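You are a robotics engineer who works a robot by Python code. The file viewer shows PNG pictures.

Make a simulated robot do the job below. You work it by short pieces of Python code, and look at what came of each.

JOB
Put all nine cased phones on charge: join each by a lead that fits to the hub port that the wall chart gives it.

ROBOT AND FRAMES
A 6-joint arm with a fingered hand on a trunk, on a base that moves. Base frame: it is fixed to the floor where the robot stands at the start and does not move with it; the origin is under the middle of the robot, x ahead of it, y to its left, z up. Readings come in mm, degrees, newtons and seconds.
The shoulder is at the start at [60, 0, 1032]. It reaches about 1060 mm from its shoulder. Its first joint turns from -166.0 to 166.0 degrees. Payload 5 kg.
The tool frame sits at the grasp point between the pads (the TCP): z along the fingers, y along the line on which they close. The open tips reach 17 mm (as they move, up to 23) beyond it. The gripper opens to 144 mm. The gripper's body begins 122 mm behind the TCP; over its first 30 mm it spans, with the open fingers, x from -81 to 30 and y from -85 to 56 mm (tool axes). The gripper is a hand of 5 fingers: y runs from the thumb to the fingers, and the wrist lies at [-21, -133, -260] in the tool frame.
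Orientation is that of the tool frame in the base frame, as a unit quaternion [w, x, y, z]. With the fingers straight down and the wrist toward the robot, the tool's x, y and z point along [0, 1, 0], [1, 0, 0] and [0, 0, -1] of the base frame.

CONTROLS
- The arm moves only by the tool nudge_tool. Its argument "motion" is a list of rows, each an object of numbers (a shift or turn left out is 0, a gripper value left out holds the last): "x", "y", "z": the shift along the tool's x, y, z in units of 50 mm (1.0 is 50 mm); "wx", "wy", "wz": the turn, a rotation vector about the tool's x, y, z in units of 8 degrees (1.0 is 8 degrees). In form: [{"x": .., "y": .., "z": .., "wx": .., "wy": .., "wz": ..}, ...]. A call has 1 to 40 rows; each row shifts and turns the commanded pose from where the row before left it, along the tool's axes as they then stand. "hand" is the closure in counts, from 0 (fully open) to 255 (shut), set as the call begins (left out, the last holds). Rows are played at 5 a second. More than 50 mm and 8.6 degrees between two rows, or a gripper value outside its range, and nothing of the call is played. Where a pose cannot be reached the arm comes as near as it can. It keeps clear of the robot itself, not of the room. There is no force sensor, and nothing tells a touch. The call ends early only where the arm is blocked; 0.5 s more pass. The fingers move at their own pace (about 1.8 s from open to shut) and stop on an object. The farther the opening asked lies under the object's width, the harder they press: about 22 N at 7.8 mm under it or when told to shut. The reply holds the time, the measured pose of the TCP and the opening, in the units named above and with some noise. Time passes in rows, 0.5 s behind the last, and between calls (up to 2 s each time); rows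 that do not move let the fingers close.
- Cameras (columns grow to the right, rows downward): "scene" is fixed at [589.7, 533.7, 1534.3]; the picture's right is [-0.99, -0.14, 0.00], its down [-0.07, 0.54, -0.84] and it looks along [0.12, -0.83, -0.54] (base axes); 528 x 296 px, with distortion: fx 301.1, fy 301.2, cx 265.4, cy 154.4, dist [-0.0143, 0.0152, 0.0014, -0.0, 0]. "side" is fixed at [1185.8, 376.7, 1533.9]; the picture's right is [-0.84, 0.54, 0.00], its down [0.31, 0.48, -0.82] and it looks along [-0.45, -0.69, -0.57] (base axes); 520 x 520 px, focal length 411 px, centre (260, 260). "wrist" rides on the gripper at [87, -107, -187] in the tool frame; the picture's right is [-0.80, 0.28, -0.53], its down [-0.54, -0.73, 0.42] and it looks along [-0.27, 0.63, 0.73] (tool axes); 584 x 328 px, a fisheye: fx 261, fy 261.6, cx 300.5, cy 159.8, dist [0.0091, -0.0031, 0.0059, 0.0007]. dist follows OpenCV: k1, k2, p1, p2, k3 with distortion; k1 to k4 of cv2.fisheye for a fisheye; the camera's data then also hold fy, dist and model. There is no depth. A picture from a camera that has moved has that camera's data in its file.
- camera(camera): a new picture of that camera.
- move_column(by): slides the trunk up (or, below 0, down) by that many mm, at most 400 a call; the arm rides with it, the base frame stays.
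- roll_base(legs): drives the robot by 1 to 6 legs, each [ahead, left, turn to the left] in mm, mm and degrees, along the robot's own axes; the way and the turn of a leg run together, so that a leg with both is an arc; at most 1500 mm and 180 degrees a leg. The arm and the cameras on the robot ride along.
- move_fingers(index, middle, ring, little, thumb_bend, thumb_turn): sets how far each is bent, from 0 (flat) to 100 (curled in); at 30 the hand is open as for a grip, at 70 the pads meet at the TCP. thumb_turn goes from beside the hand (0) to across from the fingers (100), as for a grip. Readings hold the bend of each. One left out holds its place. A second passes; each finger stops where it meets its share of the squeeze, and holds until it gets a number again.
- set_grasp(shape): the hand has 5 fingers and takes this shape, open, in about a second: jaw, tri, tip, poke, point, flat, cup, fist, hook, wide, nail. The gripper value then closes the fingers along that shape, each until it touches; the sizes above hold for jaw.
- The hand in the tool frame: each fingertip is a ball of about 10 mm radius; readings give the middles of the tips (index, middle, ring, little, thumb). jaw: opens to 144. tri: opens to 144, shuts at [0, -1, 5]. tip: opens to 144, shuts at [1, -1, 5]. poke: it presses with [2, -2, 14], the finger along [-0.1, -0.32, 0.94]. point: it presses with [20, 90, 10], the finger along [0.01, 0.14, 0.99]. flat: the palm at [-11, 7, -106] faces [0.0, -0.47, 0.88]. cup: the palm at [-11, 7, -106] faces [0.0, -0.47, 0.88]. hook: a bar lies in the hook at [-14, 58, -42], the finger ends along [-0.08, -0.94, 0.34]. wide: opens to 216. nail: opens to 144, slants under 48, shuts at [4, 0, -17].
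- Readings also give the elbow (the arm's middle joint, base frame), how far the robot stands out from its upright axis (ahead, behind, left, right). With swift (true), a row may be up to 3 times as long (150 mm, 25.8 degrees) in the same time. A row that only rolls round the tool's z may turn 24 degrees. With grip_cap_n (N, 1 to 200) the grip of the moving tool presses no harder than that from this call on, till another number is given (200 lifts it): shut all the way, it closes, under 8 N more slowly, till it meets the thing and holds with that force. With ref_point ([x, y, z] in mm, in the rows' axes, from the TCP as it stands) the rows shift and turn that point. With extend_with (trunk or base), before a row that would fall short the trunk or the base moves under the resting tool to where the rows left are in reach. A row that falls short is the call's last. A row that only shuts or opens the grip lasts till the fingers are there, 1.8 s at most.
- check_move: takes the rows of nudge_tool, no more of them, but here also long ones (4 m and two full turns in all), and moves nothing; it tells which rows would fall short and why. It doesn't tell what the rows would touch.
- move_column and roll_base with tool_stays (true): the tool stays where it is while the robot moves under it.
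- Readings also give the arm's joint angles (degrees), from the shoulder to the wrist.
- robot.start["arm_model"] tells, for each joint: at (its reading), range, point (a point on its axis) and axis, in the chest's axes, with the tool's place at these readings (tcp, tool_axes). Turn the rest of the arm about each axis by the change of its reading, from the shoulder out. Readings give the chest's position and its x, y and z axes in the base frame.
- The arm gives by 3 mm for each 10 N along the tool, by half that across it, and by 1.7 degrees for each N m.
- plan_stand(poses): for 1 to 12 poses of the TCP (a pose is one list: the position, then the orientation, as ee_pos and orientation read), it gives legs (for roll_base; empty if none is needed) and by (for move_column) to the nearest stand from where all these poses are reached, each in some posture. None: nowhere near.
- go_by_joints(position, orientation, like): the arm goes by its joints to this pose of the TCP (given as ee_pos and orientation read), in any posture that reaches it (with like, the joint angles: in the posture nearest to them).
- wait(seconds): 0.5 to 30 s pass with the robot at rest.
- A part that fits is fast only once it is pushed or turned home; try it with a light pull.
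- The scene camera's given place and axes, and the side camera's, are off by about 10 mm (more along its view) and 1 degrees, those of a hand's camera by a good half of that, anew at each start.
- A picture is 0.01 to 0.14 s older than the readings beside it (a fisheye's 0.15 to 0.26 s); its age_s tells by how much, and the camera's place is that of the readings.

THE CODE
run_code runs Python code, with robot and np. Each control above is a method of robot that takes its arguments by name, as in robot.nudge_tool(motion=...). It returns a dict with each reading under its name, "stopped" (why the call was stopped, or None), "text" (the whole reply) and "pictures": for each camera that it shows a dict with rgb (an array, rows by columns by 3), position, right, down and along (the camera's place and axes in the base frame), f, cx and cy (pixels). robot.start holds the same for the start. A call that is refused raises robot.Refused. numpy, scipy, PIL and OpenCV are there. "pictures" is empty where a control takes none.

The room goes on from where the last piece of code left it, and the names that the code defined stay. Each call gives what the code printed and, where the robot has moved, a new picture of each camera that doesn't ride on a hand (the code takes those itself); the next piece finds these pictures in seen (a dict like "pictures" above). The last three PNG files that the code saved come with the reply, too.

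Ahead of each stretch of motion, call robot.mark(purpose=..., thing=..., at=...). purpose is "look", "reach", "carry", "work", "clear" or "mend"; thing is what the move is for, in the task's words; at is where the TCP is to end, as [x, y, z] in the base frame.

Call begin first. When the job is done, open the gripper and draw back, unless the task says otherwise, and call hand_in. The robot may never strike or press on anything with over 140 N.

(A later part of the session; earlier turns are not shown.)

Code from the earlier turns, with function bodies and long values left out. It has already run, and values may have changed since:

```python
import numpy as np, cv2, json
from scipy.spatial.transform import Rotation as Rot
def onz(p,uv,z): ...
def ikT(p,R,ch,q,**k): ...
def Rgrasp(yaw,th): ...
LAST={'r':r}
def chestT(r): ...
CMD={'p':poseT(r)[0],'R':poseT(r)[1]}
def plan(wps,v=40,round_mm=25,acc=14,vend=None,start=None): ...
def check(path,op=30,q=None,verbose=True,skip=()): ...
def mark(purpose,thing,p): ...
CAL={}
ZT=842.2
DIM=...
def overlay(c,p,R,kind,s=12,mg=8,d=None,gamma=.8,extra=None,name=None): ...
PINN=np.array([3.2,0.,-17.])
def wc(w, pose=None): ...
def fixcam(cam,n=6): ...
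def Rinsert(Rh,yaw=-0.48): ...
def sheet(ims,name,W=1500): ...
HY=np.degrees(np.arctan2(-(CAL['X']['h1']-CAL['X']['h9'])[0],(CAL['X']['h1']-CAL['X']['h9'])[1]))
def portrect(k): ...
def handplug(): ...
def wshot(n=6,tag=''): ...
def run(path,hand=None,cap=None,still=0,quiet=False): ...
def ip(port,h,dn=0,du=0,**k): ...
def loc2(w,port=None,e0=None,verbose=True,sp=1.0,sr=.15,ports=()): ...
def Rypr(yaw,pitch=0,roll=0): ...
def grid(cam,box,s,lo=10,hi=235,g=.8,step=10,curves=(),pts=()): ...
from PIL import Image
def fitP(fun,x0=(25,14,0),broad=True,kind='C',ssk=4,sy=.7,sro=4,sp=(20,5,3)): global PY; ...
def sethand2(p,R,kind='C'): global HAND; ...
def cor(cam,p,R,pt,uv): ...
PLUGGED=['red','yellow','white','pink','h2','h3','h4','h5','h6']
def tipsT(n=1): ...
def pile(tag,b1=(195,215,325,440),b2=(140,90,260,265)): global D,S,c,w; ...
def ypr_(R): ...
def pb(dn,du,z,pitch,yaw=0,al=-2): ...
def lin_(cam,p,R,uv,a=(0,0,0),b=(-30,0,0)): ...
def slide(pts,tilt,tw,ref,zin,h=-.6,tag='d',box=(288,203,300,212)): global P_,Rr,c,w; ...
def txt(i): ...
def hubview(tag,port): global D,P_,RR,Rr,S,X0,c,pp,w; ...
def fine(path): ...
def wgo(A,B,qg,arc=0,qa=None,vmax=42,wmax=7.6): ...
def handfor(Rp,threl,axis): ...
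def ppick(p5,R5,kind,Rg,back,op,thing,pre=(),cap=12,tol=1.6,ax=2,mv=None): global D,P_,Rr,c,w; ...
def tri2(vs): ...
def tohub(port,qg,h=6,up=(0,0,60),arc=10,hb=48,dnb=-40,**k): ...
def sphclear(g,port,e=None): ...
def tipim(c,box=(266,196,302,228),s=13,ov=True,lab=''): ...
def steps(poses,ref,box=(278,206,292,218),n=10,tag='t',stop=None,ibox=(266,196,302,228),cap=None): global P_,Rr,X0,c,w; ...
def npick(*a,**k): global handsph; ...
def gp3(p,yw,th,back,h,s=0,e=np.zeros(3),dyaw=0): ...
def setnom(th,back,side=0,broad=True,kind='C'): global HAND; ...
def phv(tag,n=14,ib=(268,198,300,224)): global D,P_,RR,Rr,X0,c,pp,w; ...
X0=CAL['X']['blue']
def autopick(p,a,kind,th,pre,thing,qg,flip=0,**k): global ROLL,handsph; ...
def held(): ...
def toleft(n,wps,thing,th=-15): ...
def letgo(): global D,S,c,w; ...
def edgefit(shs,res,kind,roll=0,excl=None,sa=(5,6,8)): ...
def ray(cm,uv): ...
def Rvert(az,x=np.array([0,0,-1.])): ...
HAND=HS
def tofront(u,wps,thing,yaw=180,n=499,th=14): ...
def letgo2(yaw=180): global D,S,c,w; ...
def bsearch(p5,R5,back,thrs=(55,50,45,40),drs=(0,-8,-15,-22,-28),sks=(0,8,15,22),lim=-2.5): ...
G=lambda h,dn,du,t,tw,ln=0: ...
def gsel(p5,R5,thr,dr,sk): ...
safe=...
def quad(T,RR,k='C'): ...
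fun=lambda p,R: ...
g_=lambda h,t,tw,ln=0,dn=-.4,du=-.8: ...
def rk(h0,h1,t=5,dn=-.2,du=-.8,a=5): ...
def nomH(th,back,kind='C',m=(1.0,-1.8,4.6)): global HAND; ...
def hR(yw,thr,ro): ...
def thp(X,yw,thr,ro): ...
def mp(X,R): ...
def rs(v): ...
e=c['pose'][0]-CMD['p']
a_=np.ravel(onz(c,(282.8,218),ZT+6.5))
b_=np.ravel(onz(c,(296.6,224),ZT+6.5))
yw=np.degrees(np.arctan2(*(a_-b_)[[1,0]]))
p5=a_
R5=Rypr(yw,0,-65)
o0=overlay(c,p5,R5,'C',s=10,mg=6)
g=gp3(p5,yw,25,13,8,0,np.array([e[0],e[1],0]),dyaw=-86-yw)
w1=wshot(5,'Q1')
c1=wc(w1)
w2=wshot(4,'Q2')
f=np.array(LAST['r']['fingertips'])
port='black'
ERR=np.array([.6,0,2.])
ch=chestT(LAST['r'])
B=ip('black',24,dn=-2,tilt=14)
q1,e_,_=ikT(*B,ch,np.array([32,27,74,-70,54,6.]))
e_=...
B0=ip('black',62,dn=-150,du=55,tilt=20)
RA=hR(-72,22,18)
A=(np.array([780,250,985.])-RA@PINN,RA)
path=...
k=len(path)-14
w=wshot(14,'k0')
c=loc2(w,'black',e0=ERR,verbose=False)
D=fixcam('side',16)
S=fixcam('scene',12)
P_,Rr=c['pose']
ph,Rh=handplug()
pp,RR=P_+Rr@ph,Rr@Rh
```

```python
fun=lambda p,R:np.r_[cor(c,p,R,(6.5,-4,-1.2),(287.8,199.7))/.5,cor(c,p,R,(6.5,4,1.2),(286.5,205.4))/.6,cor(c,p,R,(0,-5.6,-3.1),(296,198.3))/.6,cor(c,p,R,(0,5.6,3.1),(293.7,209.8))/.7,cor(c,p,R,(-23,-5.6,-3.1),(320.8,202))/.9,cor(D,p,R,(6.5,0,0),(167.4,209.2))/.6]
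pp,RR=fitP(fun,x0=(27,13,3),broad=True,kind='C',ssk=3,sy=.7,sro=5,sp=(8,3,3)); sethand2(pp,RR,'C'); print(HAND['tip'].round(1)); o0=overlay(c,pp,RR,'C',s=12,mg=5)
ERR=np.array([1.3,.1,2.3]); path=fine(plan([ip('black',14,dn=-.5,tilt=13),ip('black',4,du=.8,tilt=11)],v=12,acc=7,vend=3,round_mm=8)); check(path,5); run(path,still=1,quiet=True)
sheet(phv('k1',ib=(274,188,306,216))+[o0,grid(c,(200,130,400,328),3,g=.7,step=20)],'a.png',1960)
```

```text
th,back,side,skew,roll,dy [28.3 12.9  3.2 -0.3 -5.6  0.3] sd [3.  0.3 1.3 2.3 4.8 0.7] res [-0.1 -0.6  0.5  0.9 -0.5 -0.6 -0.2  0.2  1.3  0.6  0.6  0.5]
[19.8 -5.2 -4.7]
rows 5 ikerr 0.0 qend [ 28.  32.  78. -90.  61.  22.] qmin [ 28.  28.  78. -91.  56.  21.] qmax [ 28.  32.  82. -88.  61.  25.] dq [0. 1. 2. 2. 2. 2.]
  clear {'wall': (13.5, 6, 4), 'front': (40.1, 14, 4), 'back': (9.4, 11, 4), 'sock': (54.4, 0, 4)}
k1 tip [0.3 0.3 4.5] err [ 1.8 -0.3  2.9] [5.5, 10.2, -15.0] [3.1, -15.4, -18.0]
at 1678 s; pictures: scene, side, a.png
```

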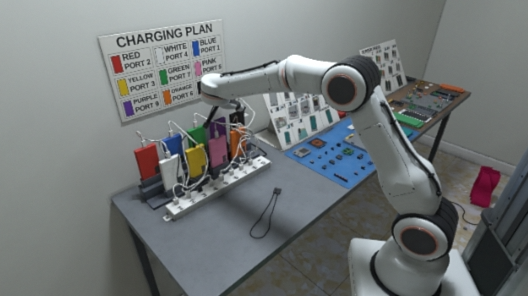

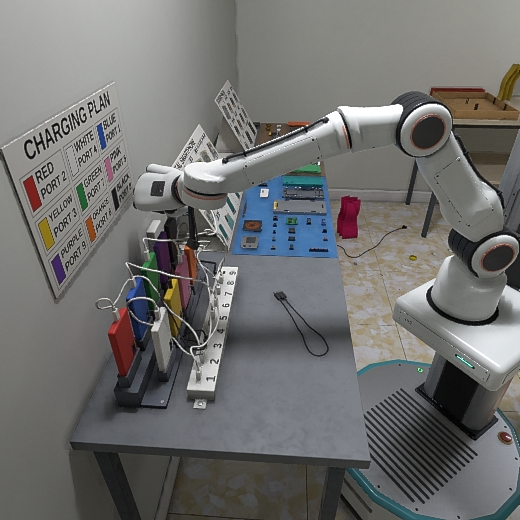

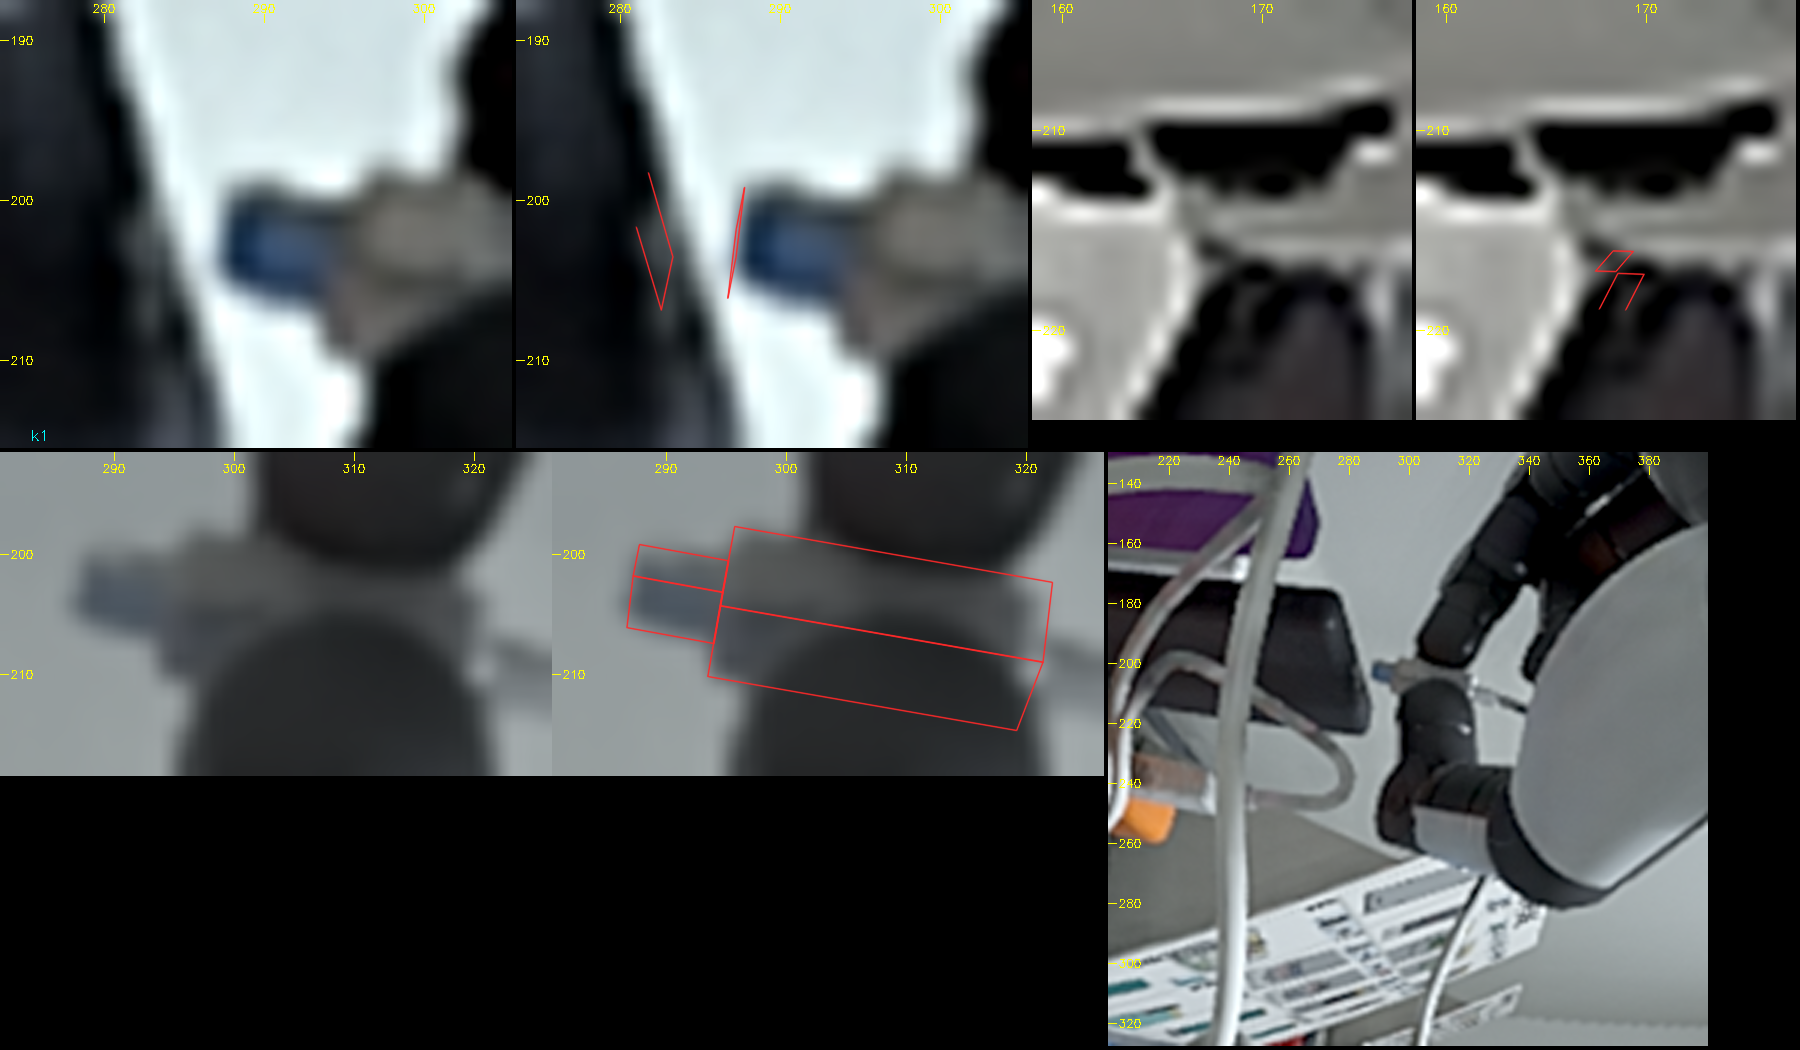

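```python
ERR=np.array([1.7,-.2,2.8]); mark('work','phone plug into the black phone',G(-6.5,0,0,0,0)[0]); g_=lambda h,t,tw,ln=0,dn=0,du=-.6:G(h,dn,du,t,tw,ln)
out=steps([[G(2.6,0,1,10,0),G(1.4,0,1,10,0)],[G(.6,0,1,10,1.5),G(-.2,0,1,10,0)],[G(-.7,0,.4,10,-3),G(-1.1,0,-.6,10,3),g_(-1.3,9,0)],[g_(-1.6,6,4),g_(-1.9,5,0),g_(-2.2,4,-4),g_(-2.5,3,0)]],'k1',box=(292,195,304,211),tag='e',ibox=(276,190,306,214),stop=lambda o,d,s:np.hypot(*s)>1.5); print(held())
```

```text
0 tip [-0.4  0.9  1.2] derr [-0.2 -0.  -0.2] px [-0.   0.6] read-ERR [-0.3 -0.9 -2.7] w 2.0 [5.5, 10.2, -15.0] [3.1, -15.4, -18.0]
1 tip [-0.   0.3 -0.8] derr [ 0.3 -0.6 -0.5] px [0.1 0.8] read-ERR [-0.6 -0.6 -2.1] w 1.6 [5.5, 10.2, -15.0] [2.9, -13.7, -17.9]
2 tip [ 0.  -0.5 -1.4] derr [ 0.3  0.2 -0.1] px [0.2 0.4] read-ERR [-0.1  0.2 -1.5] w 2.5 [5.3, 10.1, -15.5] [2.9, -13.7, -17.9]
3 tip [ 0.5 -0.3 -2.5] derr [0.6 0.3 0. ] px [-0.   0.1] read-ERR [ 0.3  1.  -1. ] w 2.0 [5.3, 10.1, -15.5] [2.9, -13.7, -17.9]
23.799999999999997
at 1681 s; pictures: scene, side, a.png
```

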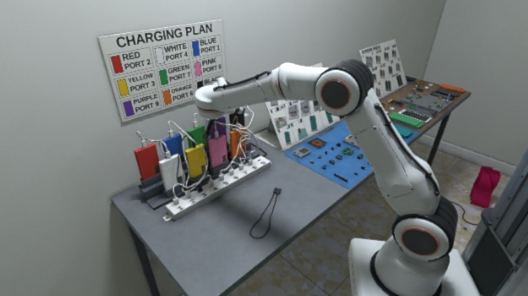

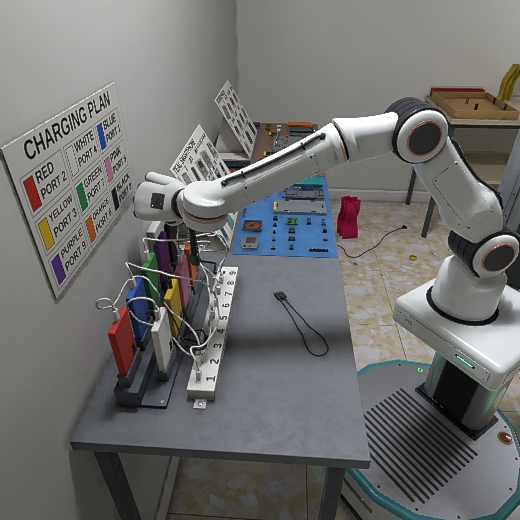

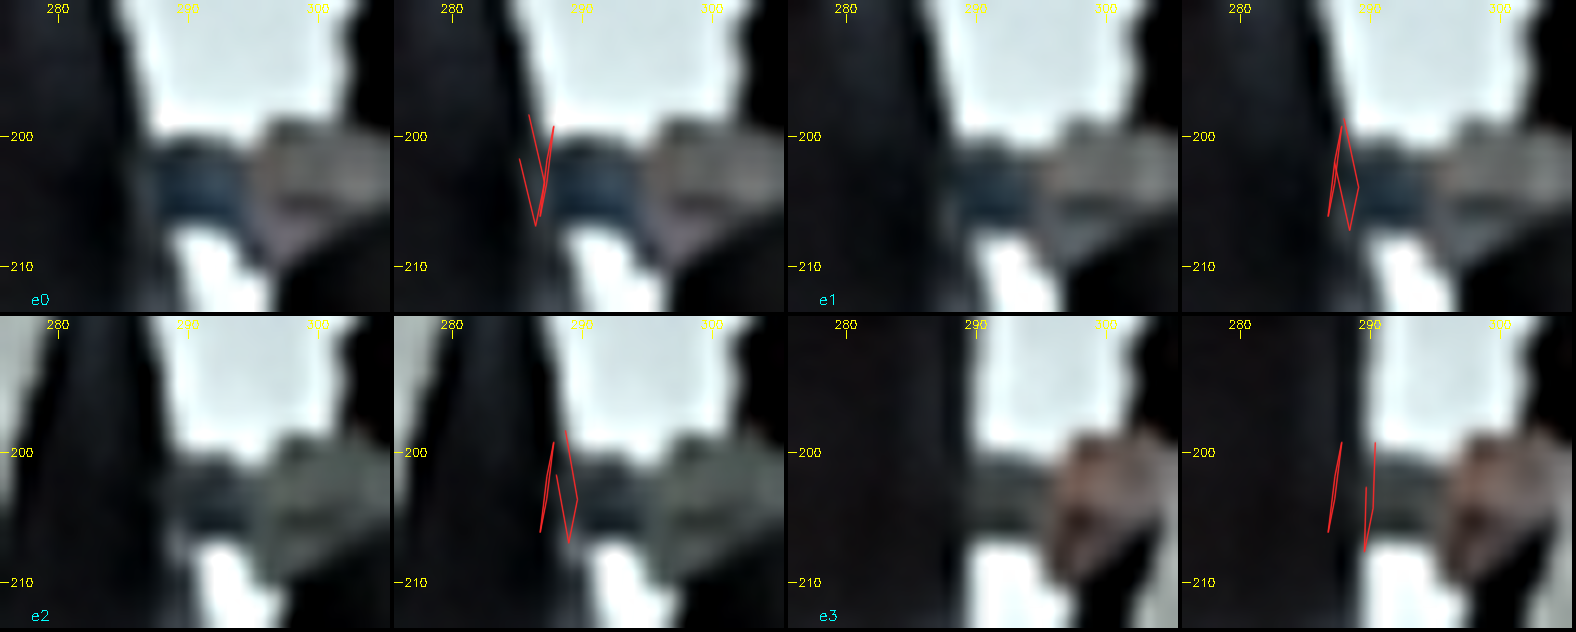

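```python
out=steps([rk(-2.5,-5,t=3,dn=-.2,du=-.4,a=4),rk(-5,-7.5,t=3,dn=-.2,du=-.4,a=4),rk(-7.5,-10,t=3,dn=-.2,du=-.4,a=4)],'k1',box=(294,195,304,211),tag='f',cap=13,ibox=(280,190,326,216),n=10,stop=lambda o,d,s:s[0]>2.2 or abs(s[1])>1.8 or held()<21.5); print(held())
```

```text
0 tip [ 0.7 -0.6 -4.6] derr [ 1.  -0.1  0.4] px [0.6 0.1] read-ERR [ 0.8  1.3 -0.4] w 1.6 [5.3, 10.0, -15.2] [2.9, -13.7, -17.9]
1 tip [ 0.9  0.3 -5. ] derr [1.2 0.7 2.5] px [0.8 0.4] read-ERR [1.2 1.  1.7] w 1.4 [5.3, 10.0, -15.2] [2.0, -14.1, -16.6]
2 tip [ 1.1  0.1 -8.2] derr [1.4 0.6 1.9] px [1.4 0.4] read-ERR [1.1 1.6 1.3] w 1.7 [5.3, 10.0, -15.2] [1.9, -14.2, -18.1]
24.2
at 1686 s; pictures: scene, side, a.png
```

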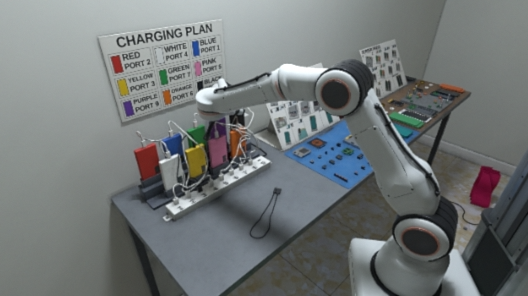

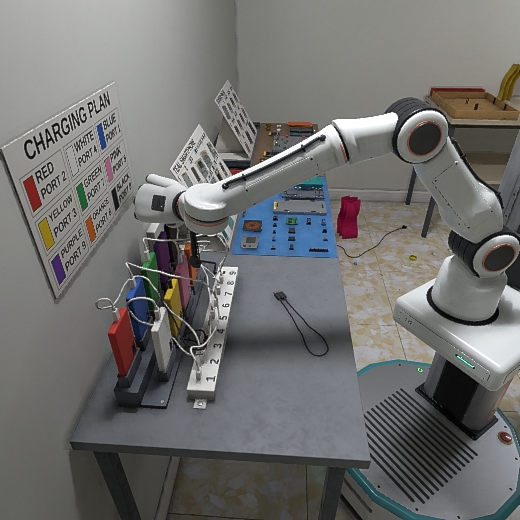

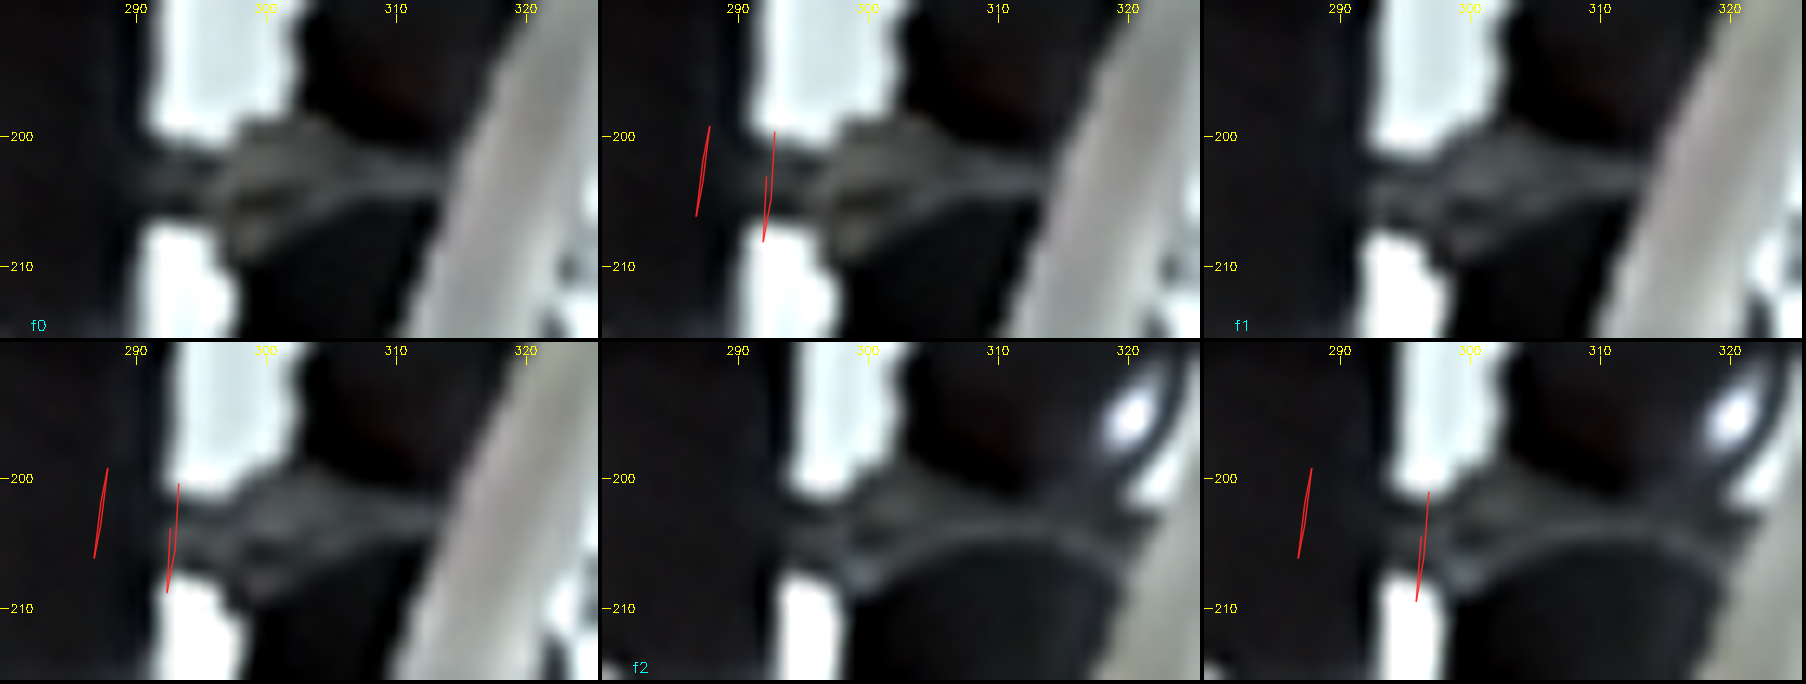

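```python
mark('work','phone plug into the black phone',G(-6.5,0,0,0,0)[0]); run([G(-8,-.2,-.4,3,0)],hand=228,still=1,quiet=True)
nomH(33,15,m=(3.8,-2,-16.6)); ERR=np.array([2.2,.5,2.8]); path=fine(plan([G(-3.2,0,0,0,0)],v=6,acc=4,vend=2)); check(path,12); run(path,quiet=True,still=1)
w=wshot(12,'k3'); c=loc2(w,port,e0=ERR,verbose=False); P_,Rr=c['pose']; f=np.array(LAST['r']['fingertips']); Bm=f[[0,4]]@Rr.T+P_-X0; print(c['err'].round(1),Bm.round(1).tolist()); o0=overlay(c,X0+[0,0,3.2],Rinsert(np.eye(3),HY),'C',s=12,mg=8,gamma=.7)
assert abs(Bm[:,0].mean())<2.5 and abs(Bm[:,1].mean())<2.5
run([],hand=255,cap=3,still=3,quiet=True); run([],cap=19,still=1,quiet=True); w=wshot(8,'k4'); print(held())
out=steps([rk(-3.2,-7,t=1,dn=-.2,du=0,a=4),rk(-7,-10.5,t=1,dn=-.2,du=0,a=4),rk(-10.5,-13,t=1,dn=-.2,du=0,a=3)],'k4',box=(294,195,304,211),tag='g',ibox=(280,190,326,216),stop=lambda o,d,s:s[0]>3.5 or held()<21); print(held()); o0.save('b.png') if hasattr(o0,'save') else Image.fromarray(o0).save('b.png')
```

```text
rows 7 ikerr 0.0 qend [ 27.  31.  83. -96.  58.  23.] qmin [  26.   31.   81. -100.   58.   23.] qmax [ 27.  34.  83. -96.  65.  25.] dq [0. 1. 0. 1. 1. 1.]
  clear {'wall': (14.2, 6, 0), 'front': (26.1, 14, 0), 'back': (0.6, 11, 0), 'sock': (45.6, 0, 0)}
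[1.5 0.3 2. ] [[19.0, -0.2, 19.2], [-18.1, -1.7, 16.6]]
22.7
0 tip [ 0.  -0.1 -5.3] derr [ 0.2 -0.   1.8] px [-0.1 -0.6] read-ERR [0.5 0.9 0.7] w 3.5 [7.2, 11.1, -16.8] [3.7, -11.2, -19.2]
1 tip [ 0.5  0.1 -7.8] derr [0.6 0.1 2.7] px [2.1 2.2] read-ERR [-1.3  0.7  2.6] w 3.5 [7.2, 11.1, -16.8] [3.7, -11.2, -19.2]
2 tip [ 0.2  0.4 -9.9] derr [0.4 0.5 3.2] px [1.4 2.7] read-ERR [0.5 1.3 4.4] w 3.7 [7.2, 11.1, -16.8] [3.7, -11.2, -19.2]
22.299999999999997
at 1696 s; pictures: scene, side, a.png, b.png
```

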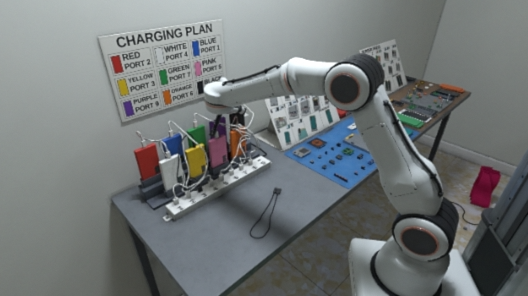

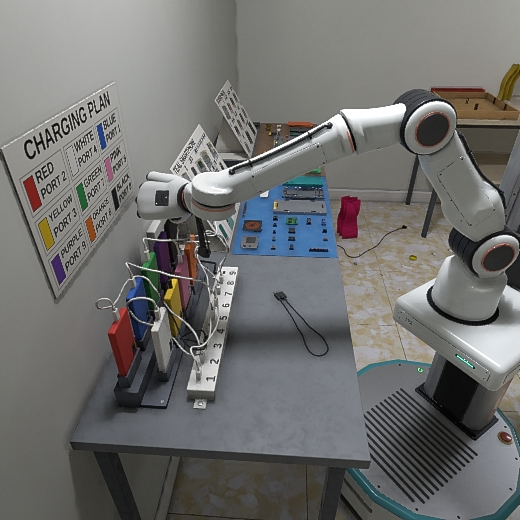

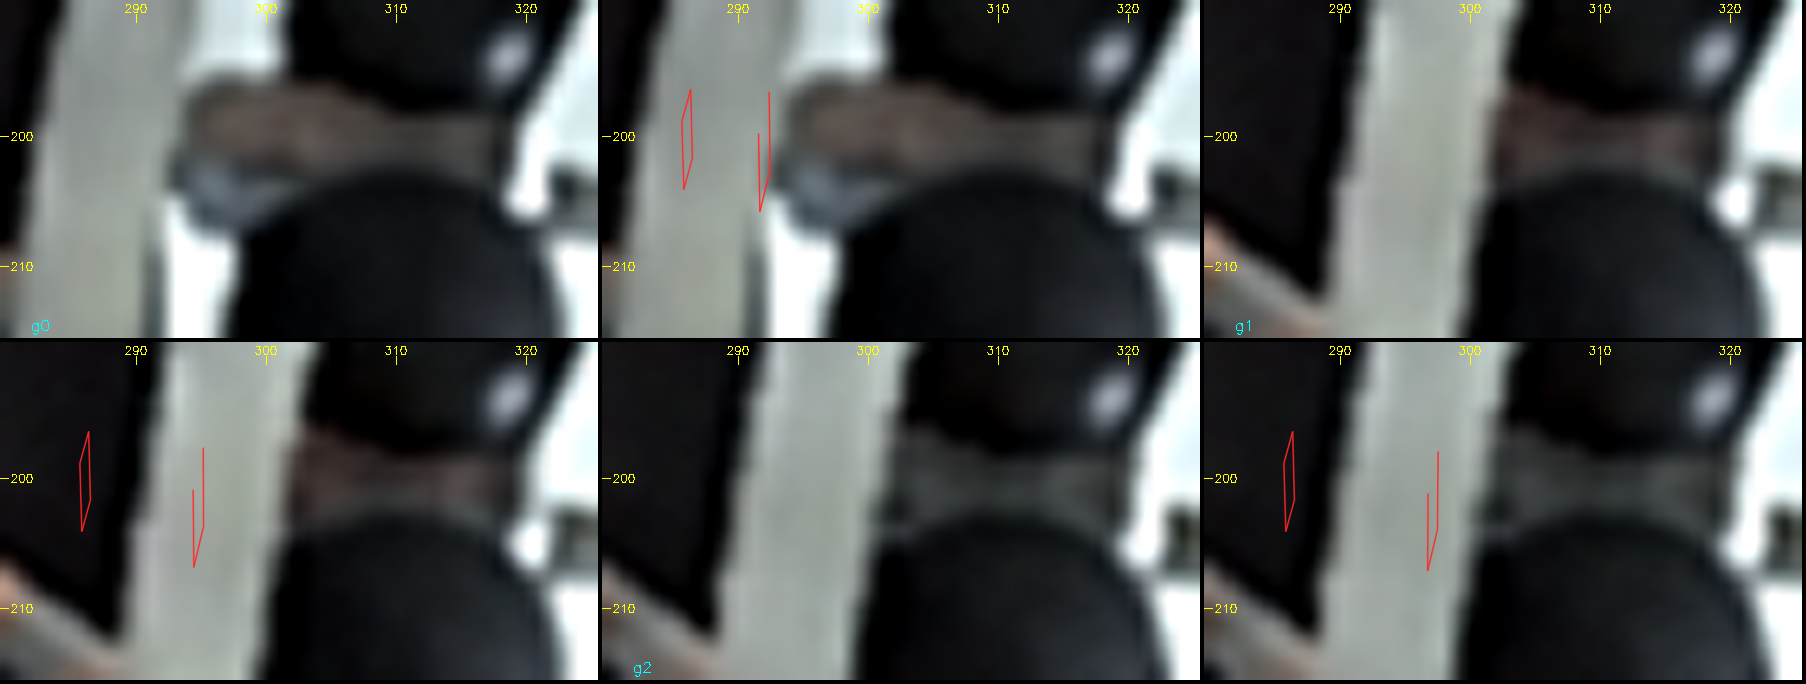

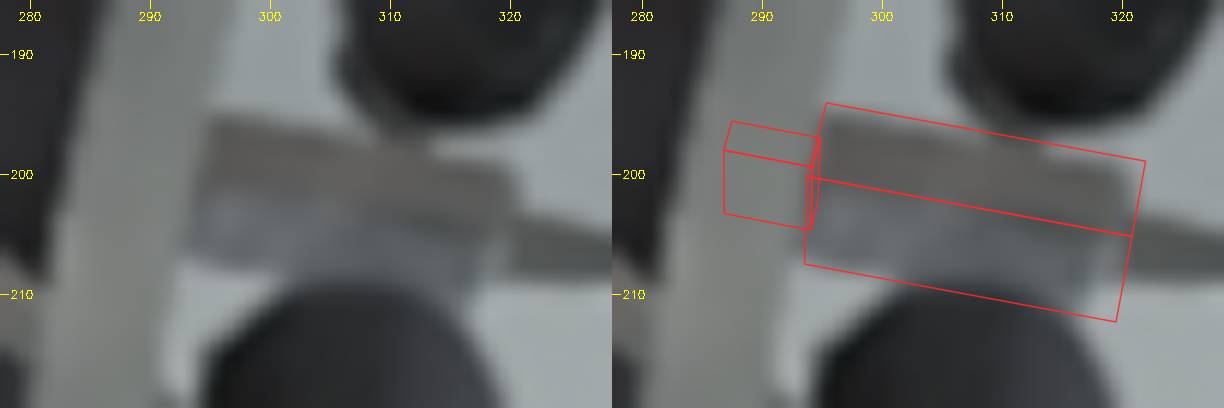

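```python
out=steps([[G(-9,-.2,0,1,0),G(-6,-.2,0,1,0),G(-3.8,-.2,0,1,0)]],'k4',box=(306,194,324,206),tag='h',ibox=(280,190,326,216),cap=13)
run([G(-6,-.2,0,1,0)],hand=214,still=2,quiet=True); p0,R0=CMD['p'].copy(),CMD['R'].copy()
path=fine(plan([(p0-R0[:,2]*32+[0,0,6],R0)],v=16,acc=8)); safe(path,20,m=-2); mark('clear','phone plug in the black phone',path[-1][0]); run(path,quiet=True,still=1)
w=wshot(14,'kdone'); c=loc2(w,port,e0=ERR,verbose=False); D=fixcam('side',20); S=fixcam('scene',20); Rv_=Rinsert(np.eye(3),HY)
sheet([overlay(x,CAL['X']['black'],Rv_,'C',s=16,mg=6,gamma=.7) for x in (c,D,S)]+[grid(c,(150,130,400,328),4,step=20)],'b.png',1960)
```

```text
0 tip [-1.   0.6 -4.5] derr [-0.6  0.7 -0.7] px [-0.1  0.4] read-ERR [ 0.   0.7 -2.7] w 3.0 [6.1, 10.8, -16.0] [5.0, -13.3, -18.1]
rows 4 ikerr 0.0 qend [ 25.  30.  81. -93.  61.  19.] qmin [ 25.  30.  81. -94.  58.  19.] qmax [ 27.  30.  83. -93.  61.  22.] dq [1. 0. 1. 1. 1. 1.]
  clear {'wall': (16.3, 6, 0), 'front': (34.1, 14, 0), 'back': (8.6, 0, 0), 'sock': (50.8, 0, 0)}
at 1700 s; pictures: scene, side, a.png, b.png
```

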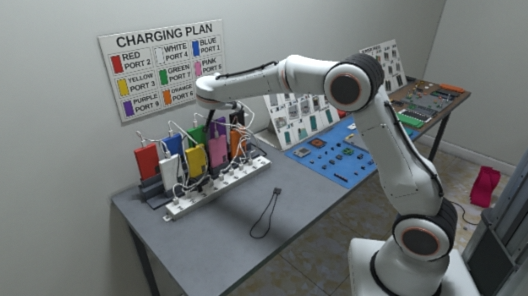

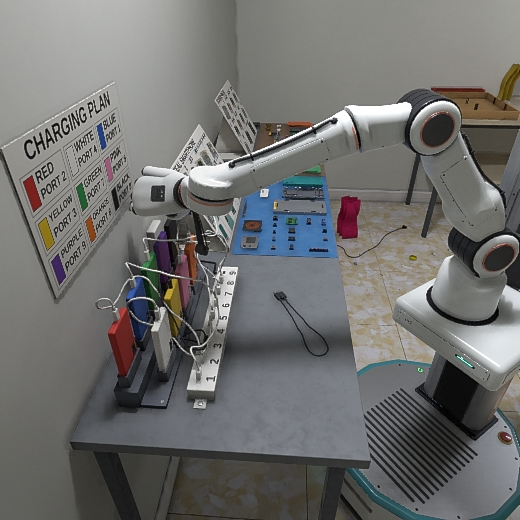

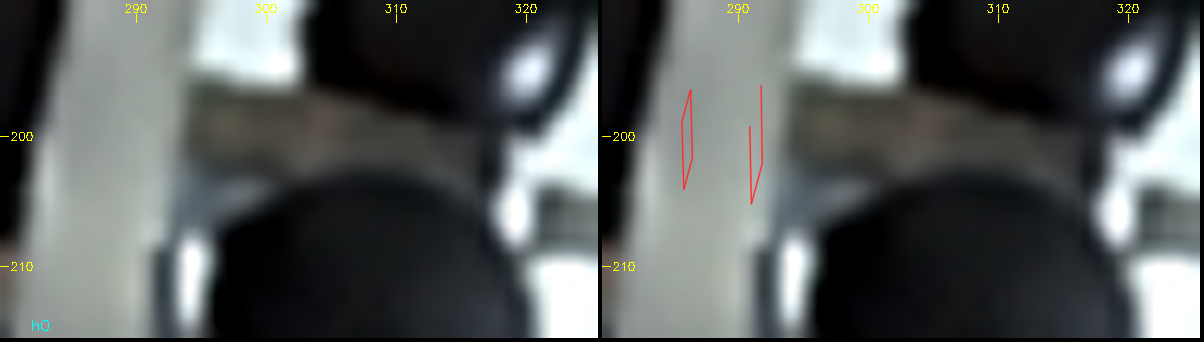

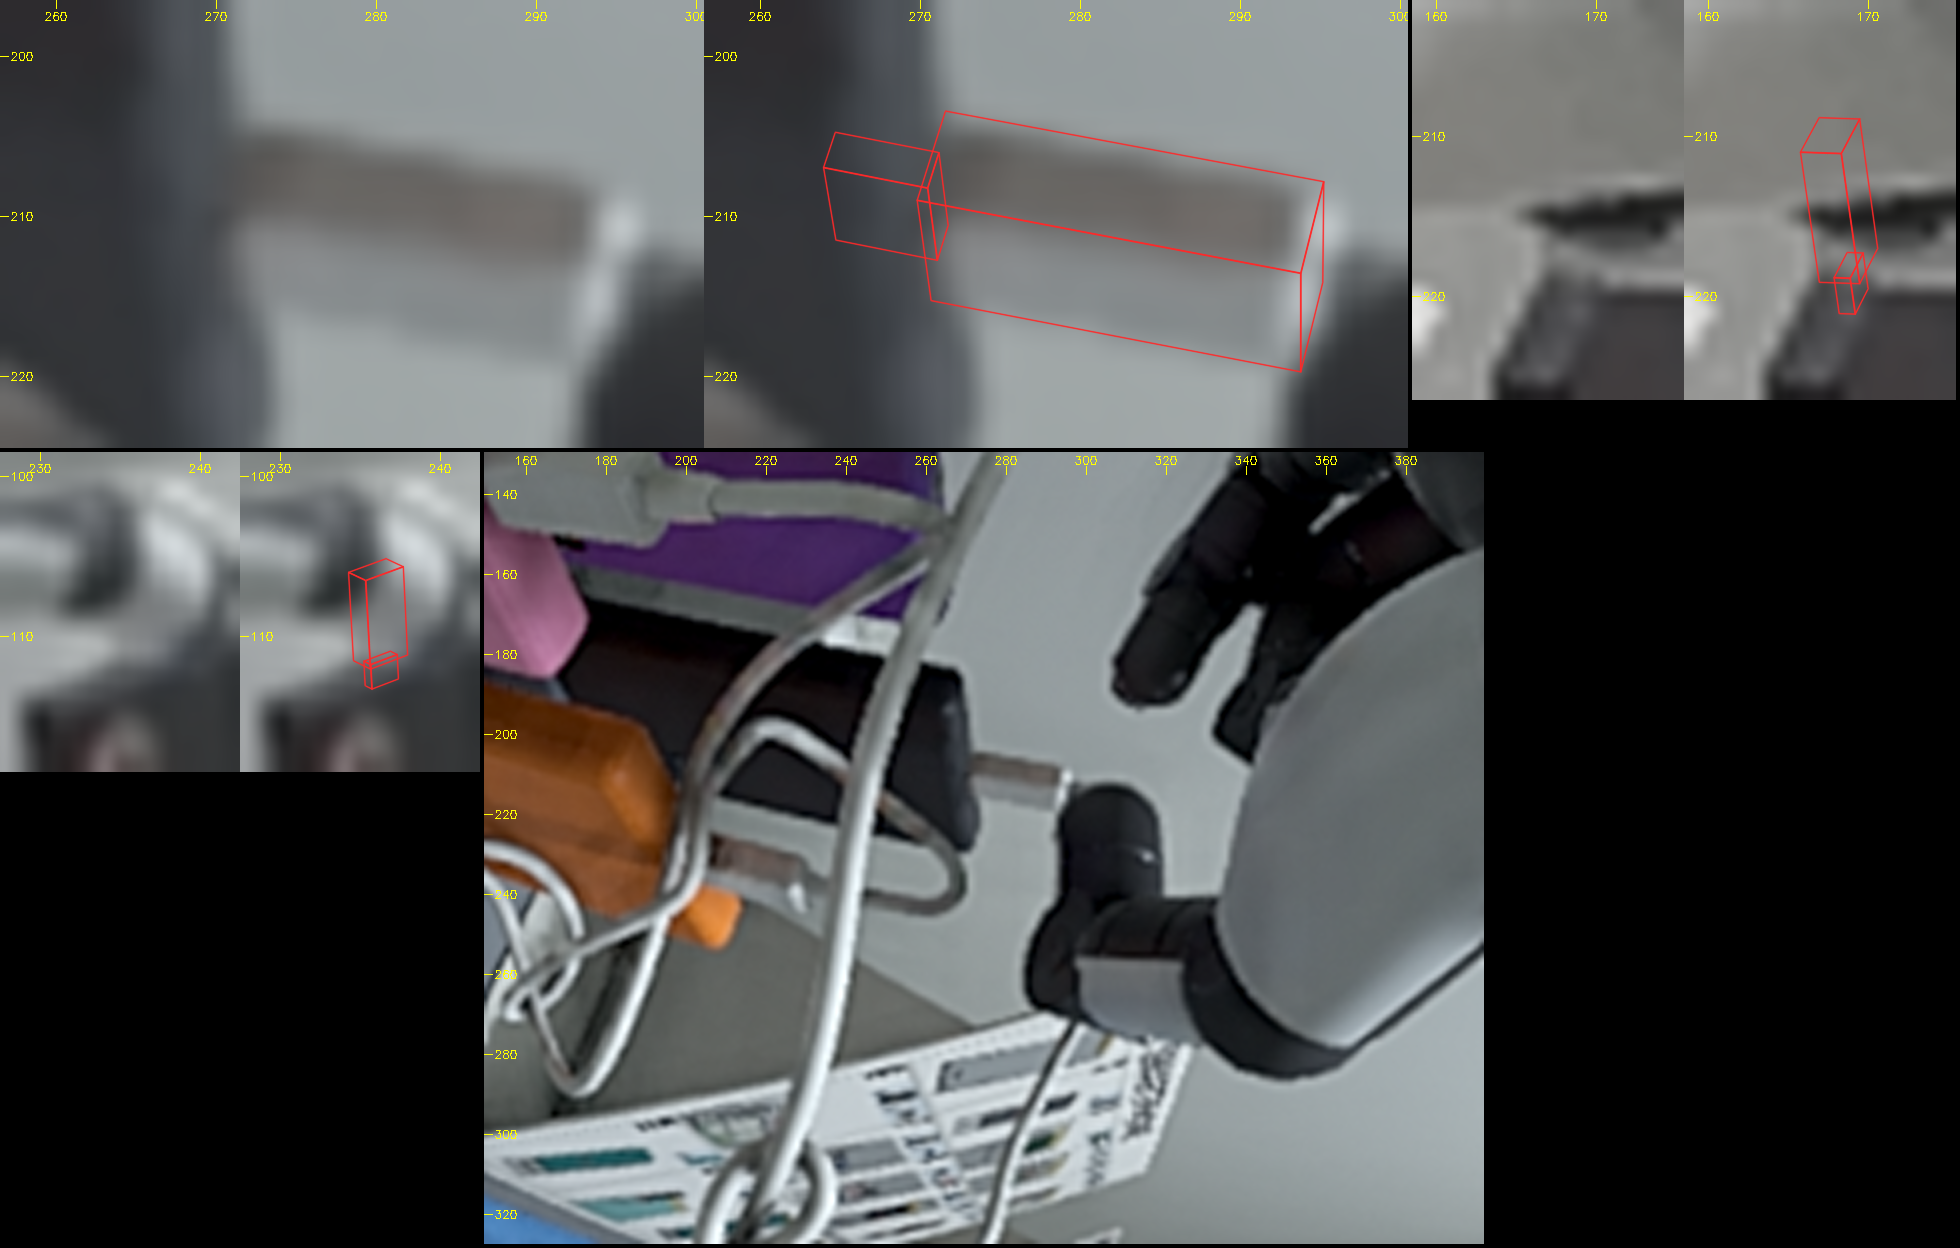

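```python
PLUGGED.append('black'); print(DIM); Xa=np.array([697,168,ZT+3.7]); g=gp3(Xa,-62,12,0,45); A=(CMD['p']+[-130,25,110],CMD['R']); qp2=np.array([20,30,95,-50,100,150.])
path=fine(plan([(CMD['p']+[-8,12,55],CMD['R']),A],v=26,acc=10,vend=22,round_mm=25)+wgo(A,(g[0]+[0,0,40],g[1]),qp2,arc=25,wmax=8.2)+plan([g],start=(g[0]+[0,0,40],g[1]),v=18,acc=10,vend=3)); safe(path,30,m=3,skip=())
mark('reach','hub plug of the black lead for the purple phone',gp3(Xa,-62,12,0,8)[0]); run(path,hand=200,quiet=True,still=1)
w=wshot(12,'R0'); c=wc(w); e=c['pose'][0]-CMD['p']; D=fixcam('side',12); S=fixcam('scene',12); print(e.round(1),LAST['r']['fingertips'][0],LAST['r']['fingertips'][4])
sheet([grid(c,(250,180,340,245),14,g=.6,step=10),grid(D,(130,190,270,330),5,step=20),grid(S,(180,90,290,190),6,step=20)],'a.png',1960)
```

```text
{'A': {'L': 23.3, 'W': 15.6, 'H': 7.8, 'l': 9.0, 'w': 12.0, 'h': 4.5, 'rl': 8.0, 'rd': 5.0}, 'C': {'L': 23.2, 'W': 11.6, 'H': 6.5, 'l': 6.5, 'w': 8.3, 'h': 2.6, 'rl': 8.0, 'rd': 4.5}, 'B': {'L': 23.2, 'W': 8.2, 'H': 8.1, 'l': 9.5, 'w': 5.3, 'h': 5.3, 'rl': 8.0, 'rd': 4.5}}
rows 44 ikerr 0.0 qend [ 26.  26. 101. -53. 106. 140.] qmin [ 19.   5.  78. -92.  62.   9.] qmax [ 26.  29. 102. -53. 113. 140.] dq [1. 4. 4. 2. 3. 6.]
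  clear {'table': (32.6, 0, 43), 'wall': (19.6, 6, 0), 'front': (62.1, 14, 0), 'back': (36.7, 0, 0)}
[ 0.8 -3.8  1.1] [3.6, 25.6, -15.5] [2.1, -25.4, -18.5]
at 1710 s; pictures: scene, side, a.png
```

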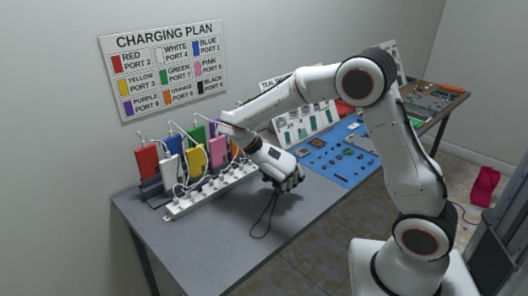

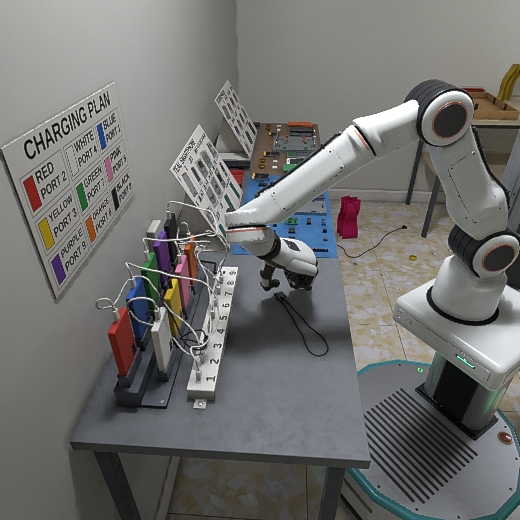

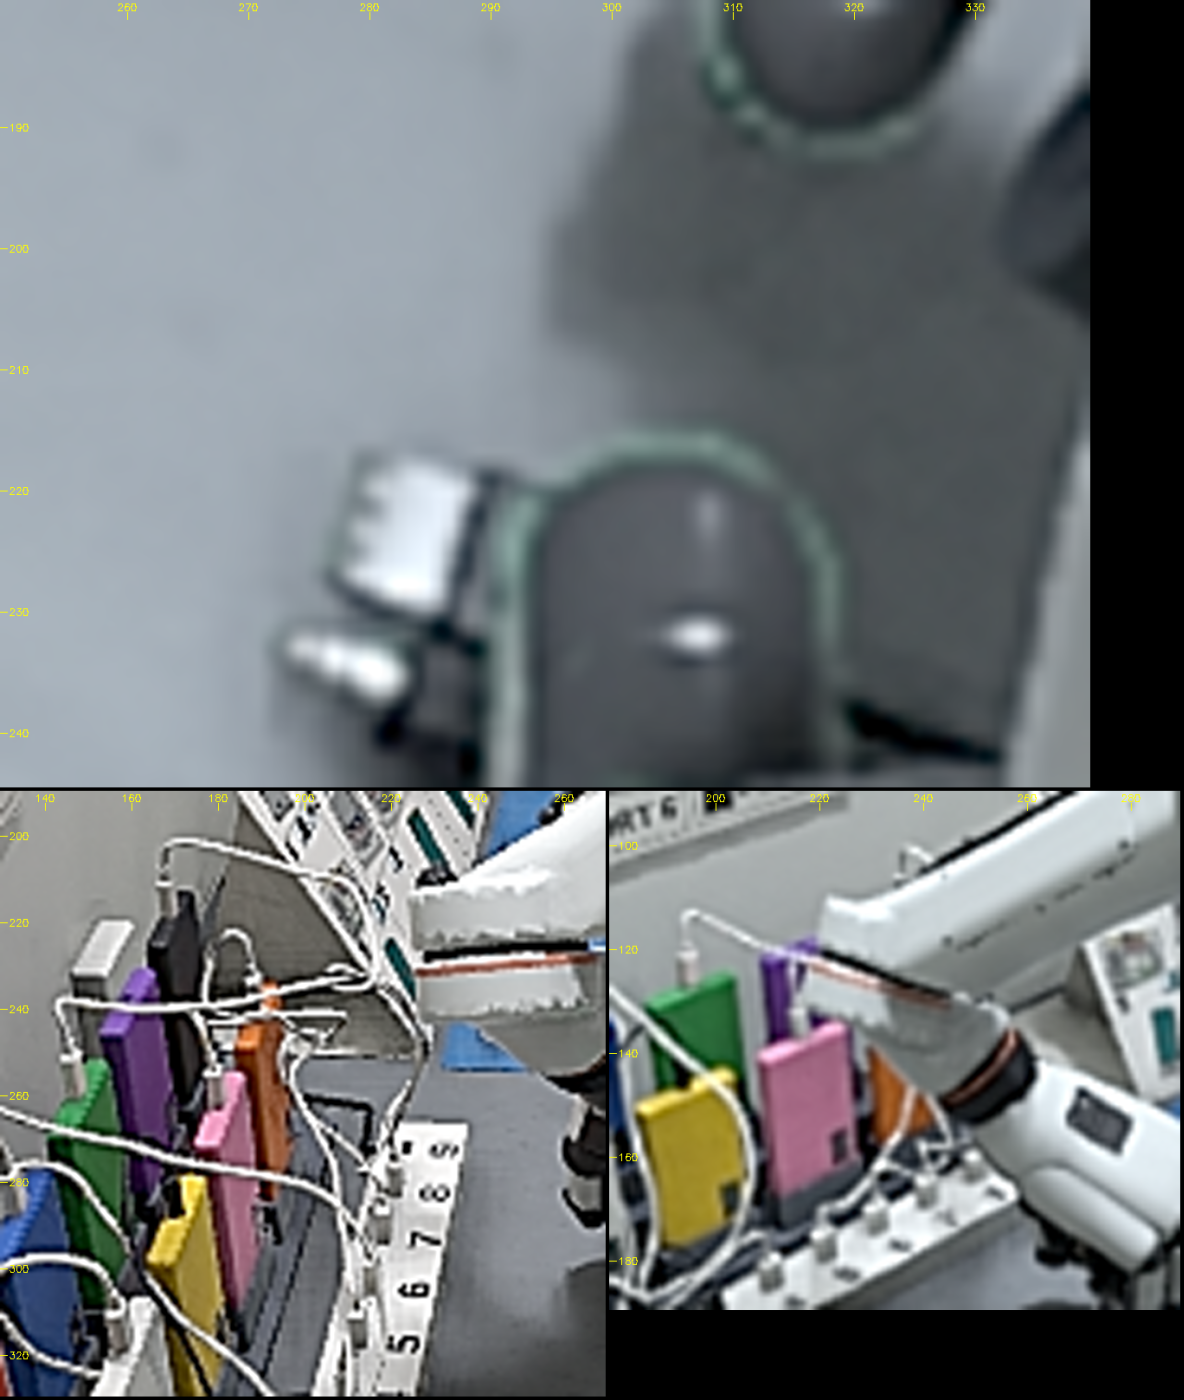

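```python
s0=np.ravel(onz(c,(287.8,225),ZT+6.2)); t0=np.ravel(onz(c,(278.7,222.7),ZT+6.2)); yw=np.degrees(np.arctan2(*(t0-s0)[[1,0]])); pA=np.array([s0[0],s0[1],ZT+3.9]); pB=np.ravel(onz(c,(283,236),ZT+5)); RA_=Rypr(yw,0,0); print(pA,yw,(pB-pA)@RA_)
o0=overlay(c,pA,RA_,'A',s=10,mg=6); f=np.array(LAST['r']['fingertips']); R=Rgrasp(yw,12); R=R@Rot.from_rotvec(np.radians([0,0,0])).as_matrix(); yv=R[:,1].copy(); yv[2]=0
def tq(X): return np.array(X)-R@f[4]-np.array([e[0],e[1],0]),R
X=pA-RA_[:,0]*11.5+yv*1.0; zc=ZT+7.8+10
p1=fine(plan([tq([X[0],X[1],zc+10]),tq([X[0],X[1],zc-1.2])],v=12,acc=6,vend=2)); check(p1,30); mark('work','hub plug of the black lead, slid clear of the round plug',p1[-1][0]+yv*28); run(p1,quiet=True,still=1); w1=wshot(4,'R1'); print((wc(w1)['pose'][0]-CMD['p']).round(1),LAST['r']['fingertips'][4])
p2=fine(plan([(CMD['p']+yv*30,R)],v=9,acc=5,vend=2)); run(p2,quiet=True)
g=gp3(pA+yv*28,yw,12,13,7.6); run(fine(plan([(CMD['p']+[0,0,10],R),(g[0]-R[:,0]*14-R[:,2]*26,R)],v=16,acc=8,vend=3,round_mm=5)),hand=208,quiet=True,still=1)
w=wshot(12,'R2'); c=wc(w); e=c['pose'][0]-CMD['p']; sheet([o0,overlay(c,pA+yv*28,RA_,'A',s=10,mg=22,gamma=.6)],'a.png',1960)
```

```text
[709.13 164.07 846.1 ] -50.70630110650649 [ 2.9  11.87  1.1 ]
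rows 8 ikerr 0.0 qend [ 24.  23. 110. -53.  95. 141.] qmin [ 24.  23. 101. -54.  95. 140.] qmax [ 26.  26. 110. -53. 106. 141.] dq [0. 1. 2. 0. 2. 1.]
  clear {'table': (3.0, 0, 7)}
[ 0.3 -3.7  2.9] [3.0, -26.5, -17.3]
at 1715 s; pictures: scene, side, a.png
```

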